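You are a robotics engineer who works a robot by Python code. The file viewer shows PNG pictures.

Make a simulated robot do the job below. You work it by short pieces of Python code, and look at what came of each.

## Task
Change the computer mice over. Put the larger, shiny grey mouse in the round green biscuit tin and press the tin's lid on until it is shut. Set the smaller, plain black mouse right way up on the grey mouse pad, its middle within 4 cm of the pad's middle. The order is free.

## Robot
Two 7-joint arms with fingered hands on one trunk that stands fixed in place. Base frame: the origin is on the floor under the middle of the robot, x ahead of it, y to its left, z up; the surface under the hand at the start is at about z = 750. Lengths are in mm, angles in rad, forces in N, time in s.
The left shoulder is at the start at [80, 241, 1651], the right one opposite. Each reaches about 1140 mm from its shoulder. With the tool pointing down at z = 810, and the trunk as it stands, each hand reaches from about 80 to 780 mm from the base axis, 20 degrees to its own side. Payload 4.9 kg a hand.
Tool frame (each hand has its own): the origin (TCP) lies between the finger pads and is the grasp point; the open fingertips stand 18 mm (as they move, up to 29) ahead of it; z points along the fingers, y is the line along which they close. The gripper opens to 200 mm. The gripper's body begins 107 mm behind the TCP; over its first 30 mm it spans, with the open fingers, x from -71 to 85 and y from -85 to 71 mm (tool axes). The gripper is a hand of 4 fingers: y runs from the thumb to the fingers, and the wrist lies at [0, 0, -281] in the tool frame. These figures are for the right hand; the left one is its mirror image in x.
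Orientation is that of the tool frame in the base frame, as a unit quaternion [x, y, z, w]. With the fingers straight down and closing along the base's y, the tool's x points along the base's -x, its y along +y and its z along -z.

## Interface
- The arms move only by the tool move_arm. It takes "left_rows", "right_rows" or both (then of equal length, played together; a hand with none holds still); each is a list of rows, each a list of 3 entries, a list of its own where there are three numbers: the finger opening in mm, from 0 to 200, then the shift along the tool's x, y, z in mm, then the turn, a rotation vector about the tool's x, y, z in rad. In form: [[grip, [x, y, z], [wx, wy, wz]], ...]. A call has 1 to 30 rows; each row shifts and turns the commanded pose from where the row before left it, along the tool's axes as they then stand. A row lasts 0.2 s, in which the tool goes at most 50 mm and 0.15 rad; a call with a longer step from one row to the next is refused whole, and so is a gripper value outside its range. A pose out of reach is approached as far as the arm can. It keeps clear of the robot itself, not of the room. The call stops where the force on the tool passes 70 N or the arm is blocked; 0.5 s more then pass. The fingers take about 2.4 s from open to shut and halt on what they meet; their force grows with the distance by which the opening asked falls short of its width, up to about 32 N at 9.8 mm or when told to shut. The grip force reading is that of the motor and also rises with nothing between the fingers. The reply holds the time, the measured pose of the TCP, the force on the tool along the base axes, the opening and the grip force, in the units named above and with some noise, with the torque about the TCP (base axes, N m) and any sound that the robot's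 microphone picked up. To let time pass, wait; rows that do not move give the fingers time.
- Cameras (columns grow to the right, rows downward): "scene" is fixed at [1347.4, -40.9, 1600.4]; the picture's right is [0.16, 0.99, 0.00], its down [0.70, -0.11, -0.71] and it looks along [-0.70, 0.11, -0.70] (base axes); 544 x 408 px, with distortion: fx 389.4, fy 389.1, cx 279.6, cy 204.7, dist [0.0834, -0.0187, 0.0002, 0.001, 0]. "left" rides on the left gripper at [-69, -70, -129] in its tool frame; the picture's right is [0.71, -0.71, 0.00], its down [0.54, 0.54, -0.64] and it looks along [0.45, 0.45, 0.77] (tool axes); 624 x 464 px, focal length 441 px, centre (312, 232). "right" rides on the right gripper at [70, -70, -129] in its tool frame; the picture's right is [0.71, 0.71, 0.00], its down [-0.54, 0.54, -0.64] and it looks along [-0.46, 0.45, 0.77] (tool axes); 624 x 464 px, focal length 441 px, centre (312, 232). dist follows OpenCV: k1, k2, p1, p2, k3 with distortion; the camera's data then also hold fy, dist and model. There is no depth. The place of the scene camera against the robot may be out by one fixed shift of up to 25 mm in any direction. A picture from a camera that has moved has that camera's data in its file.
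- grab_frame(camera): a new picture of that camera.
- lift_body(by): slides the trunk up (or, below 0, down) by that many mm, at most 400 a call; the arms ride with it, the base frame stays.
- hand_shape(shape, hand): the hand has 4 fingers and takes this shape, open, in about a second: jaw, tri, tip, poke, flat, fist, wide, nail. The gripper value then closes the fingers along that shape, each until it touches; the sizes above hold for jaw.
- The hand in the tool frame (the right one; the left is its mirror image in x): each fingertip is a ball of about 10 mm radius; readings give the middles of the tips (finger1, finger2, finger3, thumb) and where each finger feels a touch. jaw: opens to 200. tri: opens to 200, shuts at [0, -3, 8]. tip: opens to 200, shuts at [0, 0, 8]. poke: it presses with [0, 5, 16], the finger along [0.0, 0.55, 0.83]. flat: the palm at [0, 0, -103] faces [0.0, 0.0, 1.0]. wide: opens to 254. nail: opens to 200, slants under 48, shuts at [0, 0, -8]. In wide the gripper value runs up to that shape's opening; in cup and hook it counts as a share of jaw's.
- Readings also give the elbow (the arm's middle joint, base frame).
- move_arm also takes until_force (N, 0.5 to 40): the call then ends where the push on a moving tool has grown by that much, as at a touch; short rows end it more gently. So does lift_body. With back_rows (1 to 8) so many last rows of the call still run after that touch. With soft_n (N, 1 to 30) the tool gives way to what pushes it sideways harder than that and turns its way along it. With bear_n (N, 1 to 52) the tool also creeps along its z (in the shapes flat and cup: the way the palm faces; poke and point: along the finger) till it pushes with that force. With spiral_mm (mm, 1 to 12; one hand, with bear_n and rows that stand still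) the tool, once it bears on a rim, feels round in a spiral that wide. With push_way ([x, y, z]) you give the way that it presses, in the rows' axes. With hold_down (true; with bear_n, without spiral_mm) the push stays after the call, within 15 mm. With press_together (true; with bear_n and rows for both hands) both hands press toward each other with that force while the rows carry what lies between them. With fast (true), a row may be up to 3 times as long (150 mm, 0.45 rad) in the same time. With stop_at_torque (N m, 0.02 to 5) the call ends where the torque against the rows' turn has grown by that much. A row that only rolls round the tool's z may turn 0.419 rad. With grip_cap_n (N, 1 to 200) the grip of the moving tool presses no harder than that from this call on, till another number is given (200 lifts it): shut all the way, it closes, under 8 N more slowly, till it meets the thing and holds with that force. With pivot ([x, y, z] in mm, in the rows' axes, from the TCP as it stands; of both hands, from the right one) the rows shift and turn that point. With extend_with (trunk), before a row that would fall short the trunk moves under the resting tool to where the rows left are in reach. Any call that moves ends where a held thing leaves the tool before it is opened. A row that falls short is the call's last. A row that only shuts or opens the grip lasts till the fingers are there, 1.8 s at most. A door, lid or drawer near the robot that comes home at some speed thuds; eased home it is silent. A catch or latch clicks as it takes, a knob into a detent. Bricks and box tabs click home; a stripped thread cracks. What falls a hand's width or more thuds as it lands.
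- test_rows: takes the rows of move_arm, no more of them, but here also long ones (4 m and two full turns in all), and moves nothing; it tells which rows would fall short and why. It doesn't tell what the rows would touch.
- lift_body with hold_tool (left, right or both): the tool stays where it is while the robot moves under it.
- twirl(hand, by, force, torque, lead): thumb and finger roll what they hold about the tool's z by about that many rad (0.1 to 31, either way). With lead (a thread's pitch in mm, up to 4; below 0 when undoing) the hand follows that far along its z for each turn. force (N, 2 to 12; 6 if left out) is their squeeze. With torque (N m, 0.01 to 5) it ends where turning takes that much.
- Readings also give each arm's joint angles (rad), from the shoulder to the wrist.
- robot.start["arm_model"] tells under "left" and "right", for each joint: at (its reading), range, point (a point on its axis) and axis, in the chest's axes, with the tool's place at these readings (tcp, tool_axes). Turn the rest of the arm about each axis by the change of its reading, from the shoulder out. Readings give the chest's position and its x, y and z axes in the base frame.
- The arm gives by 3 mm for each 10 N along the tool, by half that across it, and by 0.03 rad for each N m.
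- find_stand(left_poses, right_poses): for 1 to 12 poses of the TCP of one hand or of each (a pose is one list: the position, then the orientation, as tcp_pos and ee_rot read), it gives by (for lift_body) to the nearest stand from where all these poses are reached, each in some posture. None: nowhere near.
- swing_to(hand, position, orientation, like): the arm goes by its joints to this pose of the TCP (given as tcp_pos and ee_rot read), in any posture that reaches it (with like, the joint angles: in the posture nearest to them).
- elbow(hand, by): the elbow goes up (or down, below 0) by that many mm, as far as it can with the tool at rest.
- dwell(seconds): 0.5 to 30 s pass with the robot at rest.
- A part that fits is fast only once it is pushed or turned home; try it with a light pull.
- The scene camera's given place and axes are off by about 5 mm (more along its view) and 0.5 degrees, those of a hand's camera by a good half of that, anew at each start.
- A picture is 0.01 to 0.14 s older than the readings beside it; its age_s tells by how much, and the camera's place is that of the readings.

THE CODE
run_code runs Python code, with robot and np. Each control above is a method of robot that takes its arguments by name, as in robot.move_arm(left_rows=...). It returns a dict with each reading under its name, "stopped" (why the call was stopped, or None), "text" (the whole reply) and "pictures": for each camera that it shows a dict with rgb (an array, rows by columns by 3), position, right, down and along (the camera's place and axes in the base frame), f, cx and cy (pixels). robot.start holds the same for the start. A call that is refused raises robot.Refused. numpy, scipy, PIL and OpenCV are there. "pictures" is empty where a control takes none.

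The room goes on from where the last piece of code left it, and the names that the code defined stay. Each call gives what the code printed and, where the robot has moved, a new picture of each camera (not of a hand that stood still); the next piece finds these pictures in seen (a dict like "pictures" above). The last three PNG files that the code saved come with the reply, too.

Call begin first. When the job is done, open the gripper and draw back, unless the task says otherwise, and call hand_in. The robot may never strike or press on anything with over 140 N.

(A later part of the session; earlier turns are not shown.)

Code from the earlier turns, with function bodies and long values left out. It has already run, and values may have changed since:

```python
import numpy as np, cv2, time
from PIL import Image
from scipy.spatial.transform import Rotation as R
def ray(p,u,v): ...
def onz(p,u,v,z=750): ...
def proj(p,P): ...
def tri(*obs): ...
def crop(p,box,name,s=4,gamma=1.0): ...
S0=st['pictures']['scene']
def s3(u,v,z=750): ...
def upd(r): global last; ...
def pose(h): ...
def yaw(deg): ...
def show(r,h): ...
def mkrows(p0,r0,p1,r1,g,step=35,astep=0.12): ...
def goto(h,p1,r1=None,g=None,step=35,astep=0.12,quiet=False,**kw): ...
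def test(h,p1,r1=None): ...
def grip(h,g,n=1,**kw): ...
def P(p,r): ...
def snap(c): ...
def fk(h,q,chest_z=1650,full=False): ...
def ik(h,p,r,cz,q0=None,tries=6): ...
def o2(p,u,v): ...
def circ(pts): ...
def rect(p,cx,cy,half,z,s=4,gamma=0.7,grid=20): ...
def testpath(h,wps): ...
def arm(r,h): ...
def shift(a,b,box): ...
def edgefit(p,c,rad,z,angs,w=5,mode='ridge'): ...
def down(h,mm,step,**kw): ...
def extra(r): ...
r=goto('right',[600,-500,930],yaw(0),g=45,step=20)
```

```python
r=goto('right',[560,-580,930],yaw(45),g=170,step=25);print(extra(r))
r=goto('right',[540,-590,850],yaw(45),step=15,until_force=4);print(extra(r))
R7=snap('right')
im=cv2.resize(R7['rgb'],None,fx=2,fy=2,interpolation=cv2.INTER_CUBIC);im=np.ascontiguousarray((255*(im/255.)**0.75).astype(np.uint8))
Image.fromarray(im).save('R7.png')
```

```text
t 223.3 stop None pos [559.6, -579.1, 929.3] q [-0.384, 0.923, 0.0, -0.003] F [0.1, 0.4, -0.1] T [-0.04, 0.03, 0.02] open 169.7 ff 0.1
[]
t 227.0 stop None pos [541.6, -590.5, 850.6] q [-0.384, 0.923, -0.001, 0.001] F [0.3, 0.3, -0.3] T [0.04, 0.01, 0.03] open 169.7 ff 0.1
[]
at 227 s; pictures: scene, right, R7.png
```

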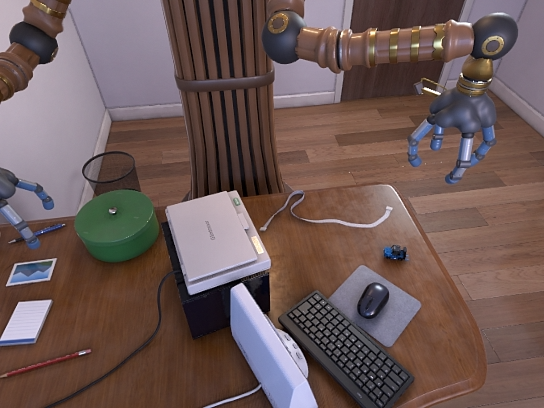

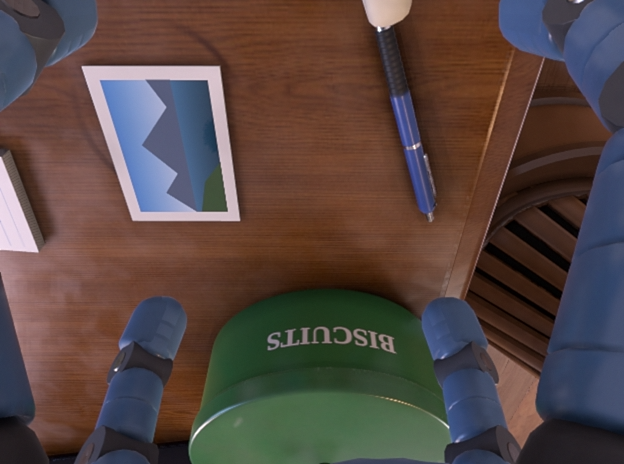

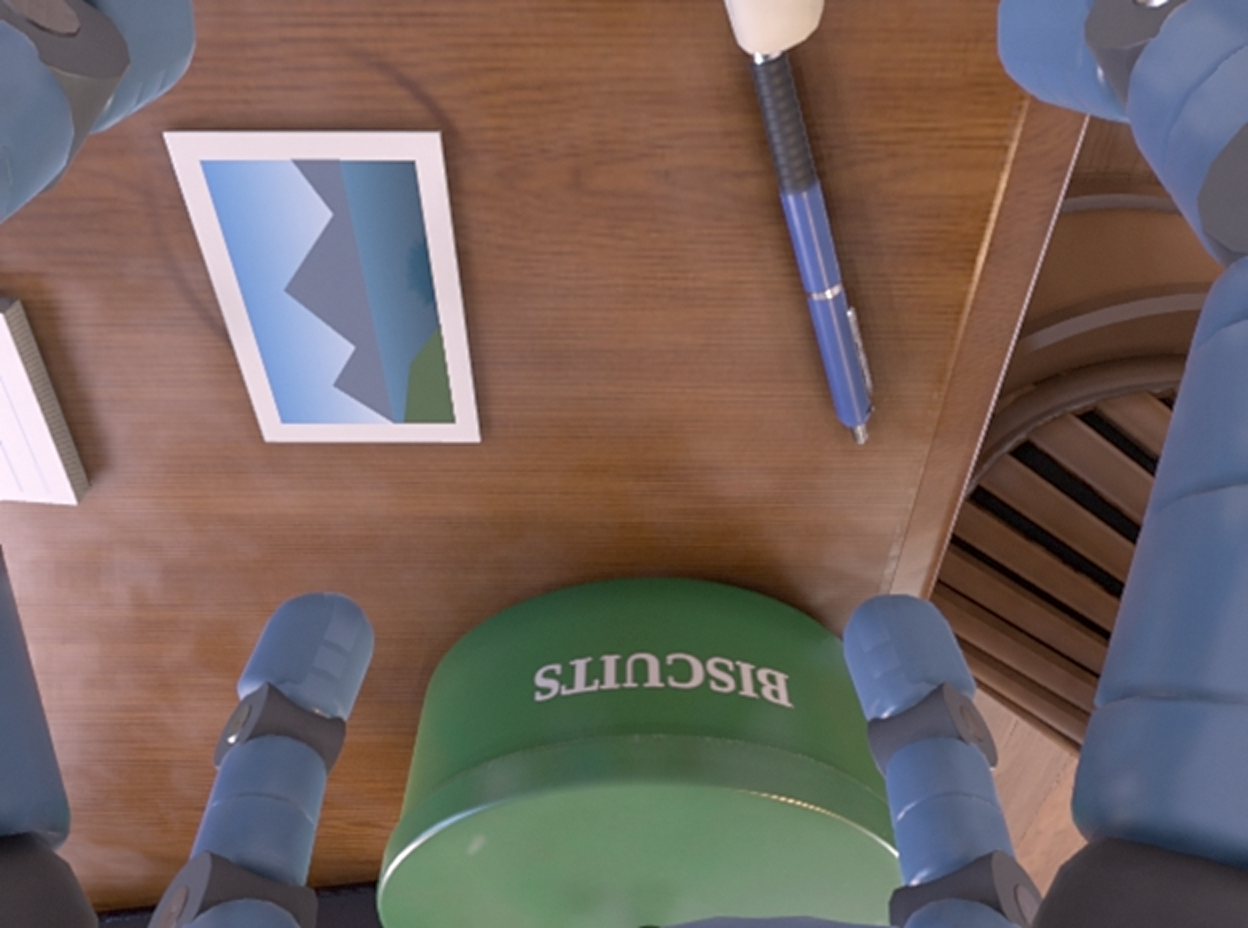

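```python
def oncyl(p,u,v,c,rad):
    o,d=ray(p,u,v);q=o[:2]-np.array(c);A=d[:2]@d[:2];B=2*q@d[:2];C=q@q-rad**2
    return o+d*(-B-np.sqrt(B*B-4*A*C))/(2*A)
for uv in [(480,758),(540,741),(620,733),(740,741),(810,760)]: print('skirt',oncyl(*o2(R7,*uv),(528.5,-349.5),100))
print('foot',oncyl(*o2(R7,650,577),(528.5,-349.5),97))
r=goto('right',[541,-590,960],yaw(45),step=20,until_force=5);print(extra(r))
r=goto('right',[620,-560,1060],R.from_euler('y',-15,degrees=True)*yaw(30),g=200,step=25);print(extra(r))
r=grip('left',200);print(extra(r))
r=upd(robot.dwell(seconds=2));print(extra(r))
S1=snap('scene')
A=S0['rgb'][170:408].astype(float);B=S1['rgb'][170:408].astype(float)
D=np.clip(np.abs(cv2.GaussianBlur(A,(3,3),0)-cv2.GaussianBlur(B,(3,3),0))*4,0,255)
Image.fromarray(np.vstack([B,D]).astype(np.uint8)).resize((1360,1190),Image.LANCZOS).save('final.png')
```

```text
skirt [ 587.8 -430.   820.8]
skirt [ 567.5 -441.6  821.9]
skirt [ 542.3 -448.5  823.6]
skirt [ 505.2 -446.7  825.1]
skirt [ 482.6 -438.3  826.5]
foot [ 531.5 -446.5  756.4]
t 231.9 stop None pos [541.7, -590.0, 961.2] q [-0.379, 0.925, 0.0, 0.001] F [-1.0, 0.0, 0.3] T [0.02, 0.01, -0.01] open 169.7 ff 0.1
[]
t 233.6 stop None pos [619.5, -559.8, 1059.2] q [-0.257, 0.958, -0.032, 0.124] F [0.3, -0.8, 0.5] T [-0.02, 0.03, 0.0] open 199.9 ff 0.1
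[]
t 235.1 stop None pos [659.0, 480.1, 1019.9] q [0.765, 0.644, 0.0, 0.003] F [-0.8, 0.5, 0.3] T [0.0, -0.01, 0.01] open 199.5 ff 0.0
[]
[]
at 237 s; pictures: scene, right, left, final.png
```

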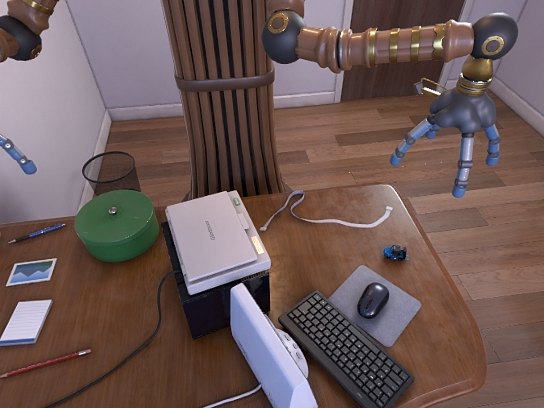

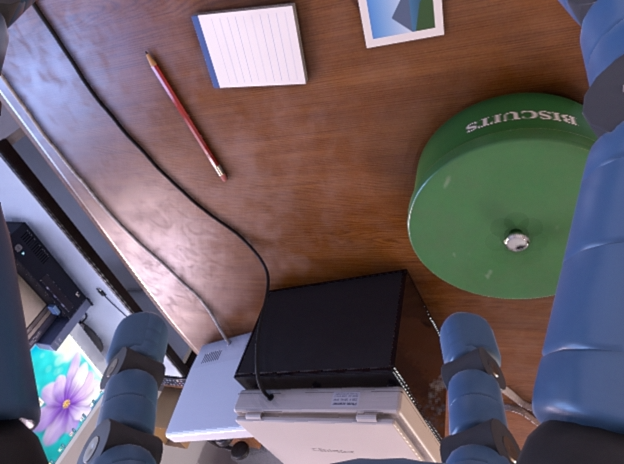

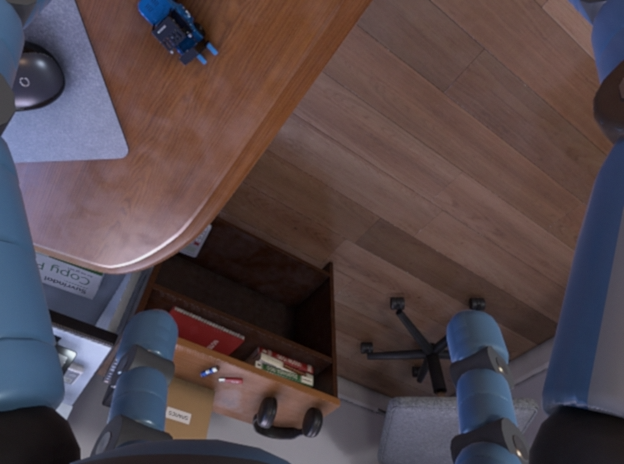

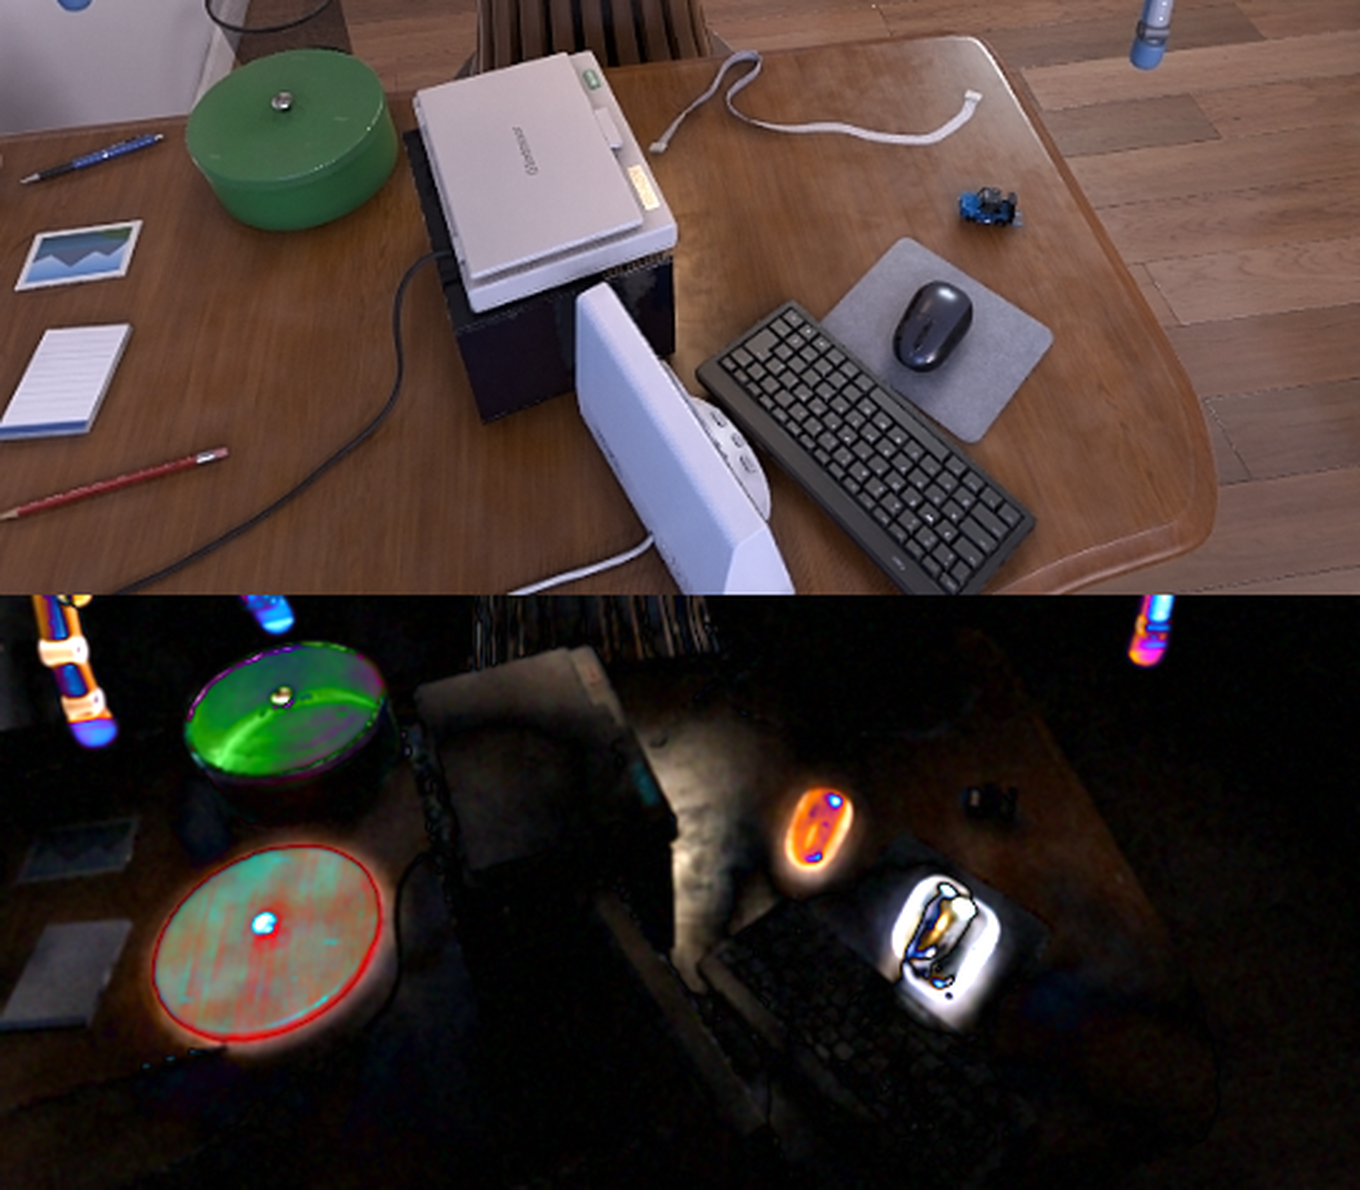

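```python
foot=[(450,650),(500,614),(560,589),(650,577),(740,589),(790,606),(835,634)]
sk=[(480,758),(540,741),(620,733),(740,741),(810,760)]
print('foot',[ (z,circ([onz(*o2(R7,*a_),z) for a_ in foot])) for z in (752,756)])
for c in [(528.5,-349.5),(532,-349.5),(535,-349.5)]:
    print(c,'foot',[round(oncyl(*o2(R7,*a_),c,97)[2],1) for a_ in foot],'skirt',[round(oncyl(*o2(R7,*a_),c,100)[2],1) for a_ in sk])
r=goto('right',[500,-490,1000],yaw(0),step=25);print(extra(r))
R8=snap('right')
im=cv2.resize(R8['rgb'],None,fx=2,fy=2,interpolation=cv2.INTER_CUBIC);im=np.ascontiguousarray((255*(im/255.)**0.75).astype(np.uint8))
th=np.radians(np.arange(0,360,6))
for z,rad,col in ((839,100,(255,0,0)),(823,100,(255,255,0)),(753,97,(0,255,255))):
    for u,v in proj(R8,np.c_[531+rad*np.cos(th),-349.5+rad*np.sin(th),np.full(len(th),z)]): cv2.circle(im,(int(2*u+.5),int(2*v+.5)),1,col,-1)
Image.fromarray(im).save('R8.png')
```

```text
foot [(752, (array([ 530.1, -342.6]), np.float64(98.7), np.float64(0.37))), (756, (array([ 530.3, -348.6]), np.float64(96.9), np.float64(0.36)))]
(528.5, -349.5) foot [np.float64(752.9), np.float64(756.4), np.float64(756.0), np.float64(756.4), np.float64(757.8), np.float64(758.2), np.float64(759.3)] skirt [np.float64(820.8), np.float64(821.9), np.float64(823.6), np.float64(825.1), np.float64(826.5)]
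(532, -349.5) foot [np.float64(759.5), np.float64(759.0), np.float64(757.2), np.float64(756.4), np.float64(756.7), np.float64(755.9), np.float64(754.6)] skirt [np.float64(822.6), np.float64(822.9), np.float64(823.8), np.float64(824.5), np.float64(825.1)]
(535, -349.5) foot [np.float64(763.7), np.float64(761.0), np.float64(758.2), np.float64(756.4), np.float64(755.5), np.float64(753.7), np.float64(749.3)] skirt [np.float64(823.9), np.float64(823.6), np.float64(824.0), np.float64(823.9), np.float64(823.8)]
t 238.8 stop None pos [500.3, -490.1, 998.4] q [0.001, 1.0, 0.001, 0.001] F [0.1, 0.2, -0.2] T [0.02, 0.03, -0.01] open 199.9 ff 0.1
[]
at 239 s; pictures: scene, right, R8.png
```

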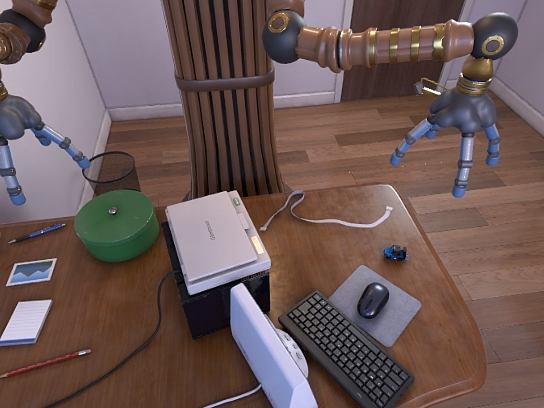

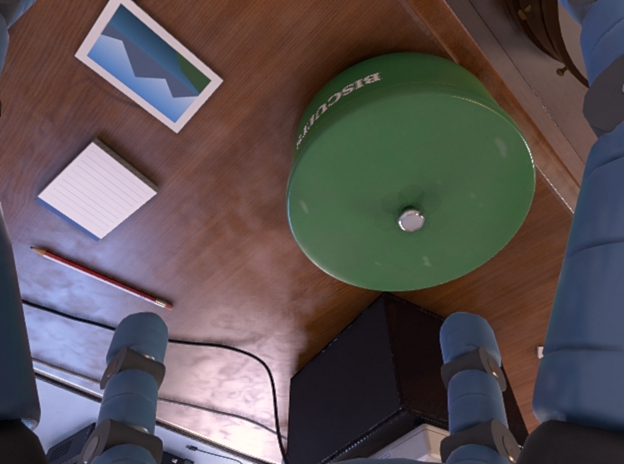

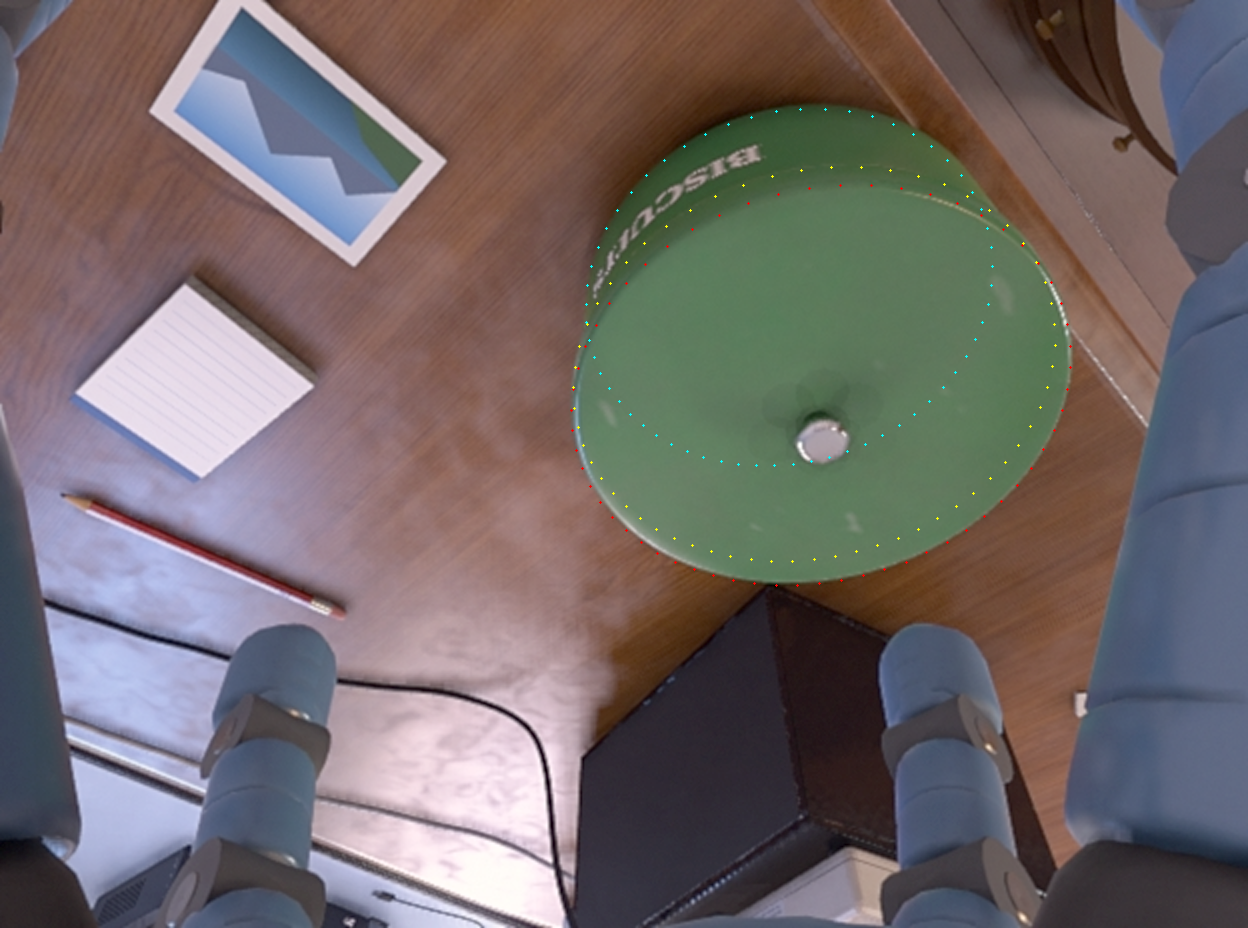

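```python
r=goto('right',[600,-570,1090],R.from_euler('y',-20,degrees=True)*yaw(0),step=25);print(extra(r))
r=upd(robot.dwell(seconds=1));print(extra(r))
```

```text
t 240.7 stop None pos [601.1, -568.7, 1091.2] q [-0.004, 0.985, 0.001, 0.171] F [0.1, 0.2, -0.2] T [0.01, 0.0, -0.02] open 199.9 ff 0.1
[]
[]
at 242 s; pictures: scene, right
```

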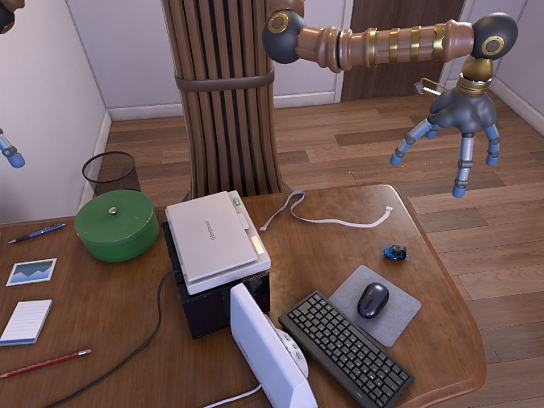

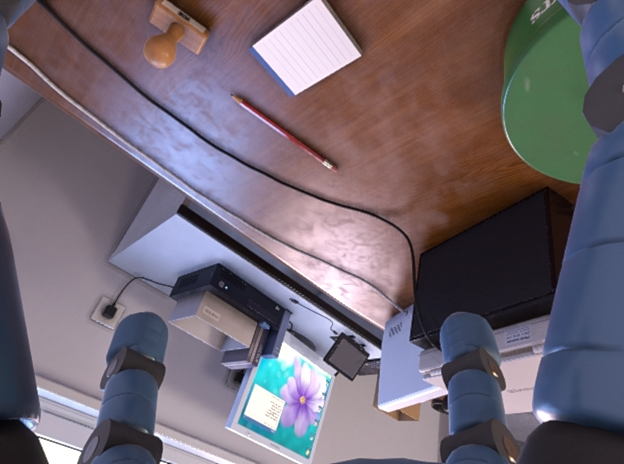

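Request:
hand_in()

```text
Handed in.
```

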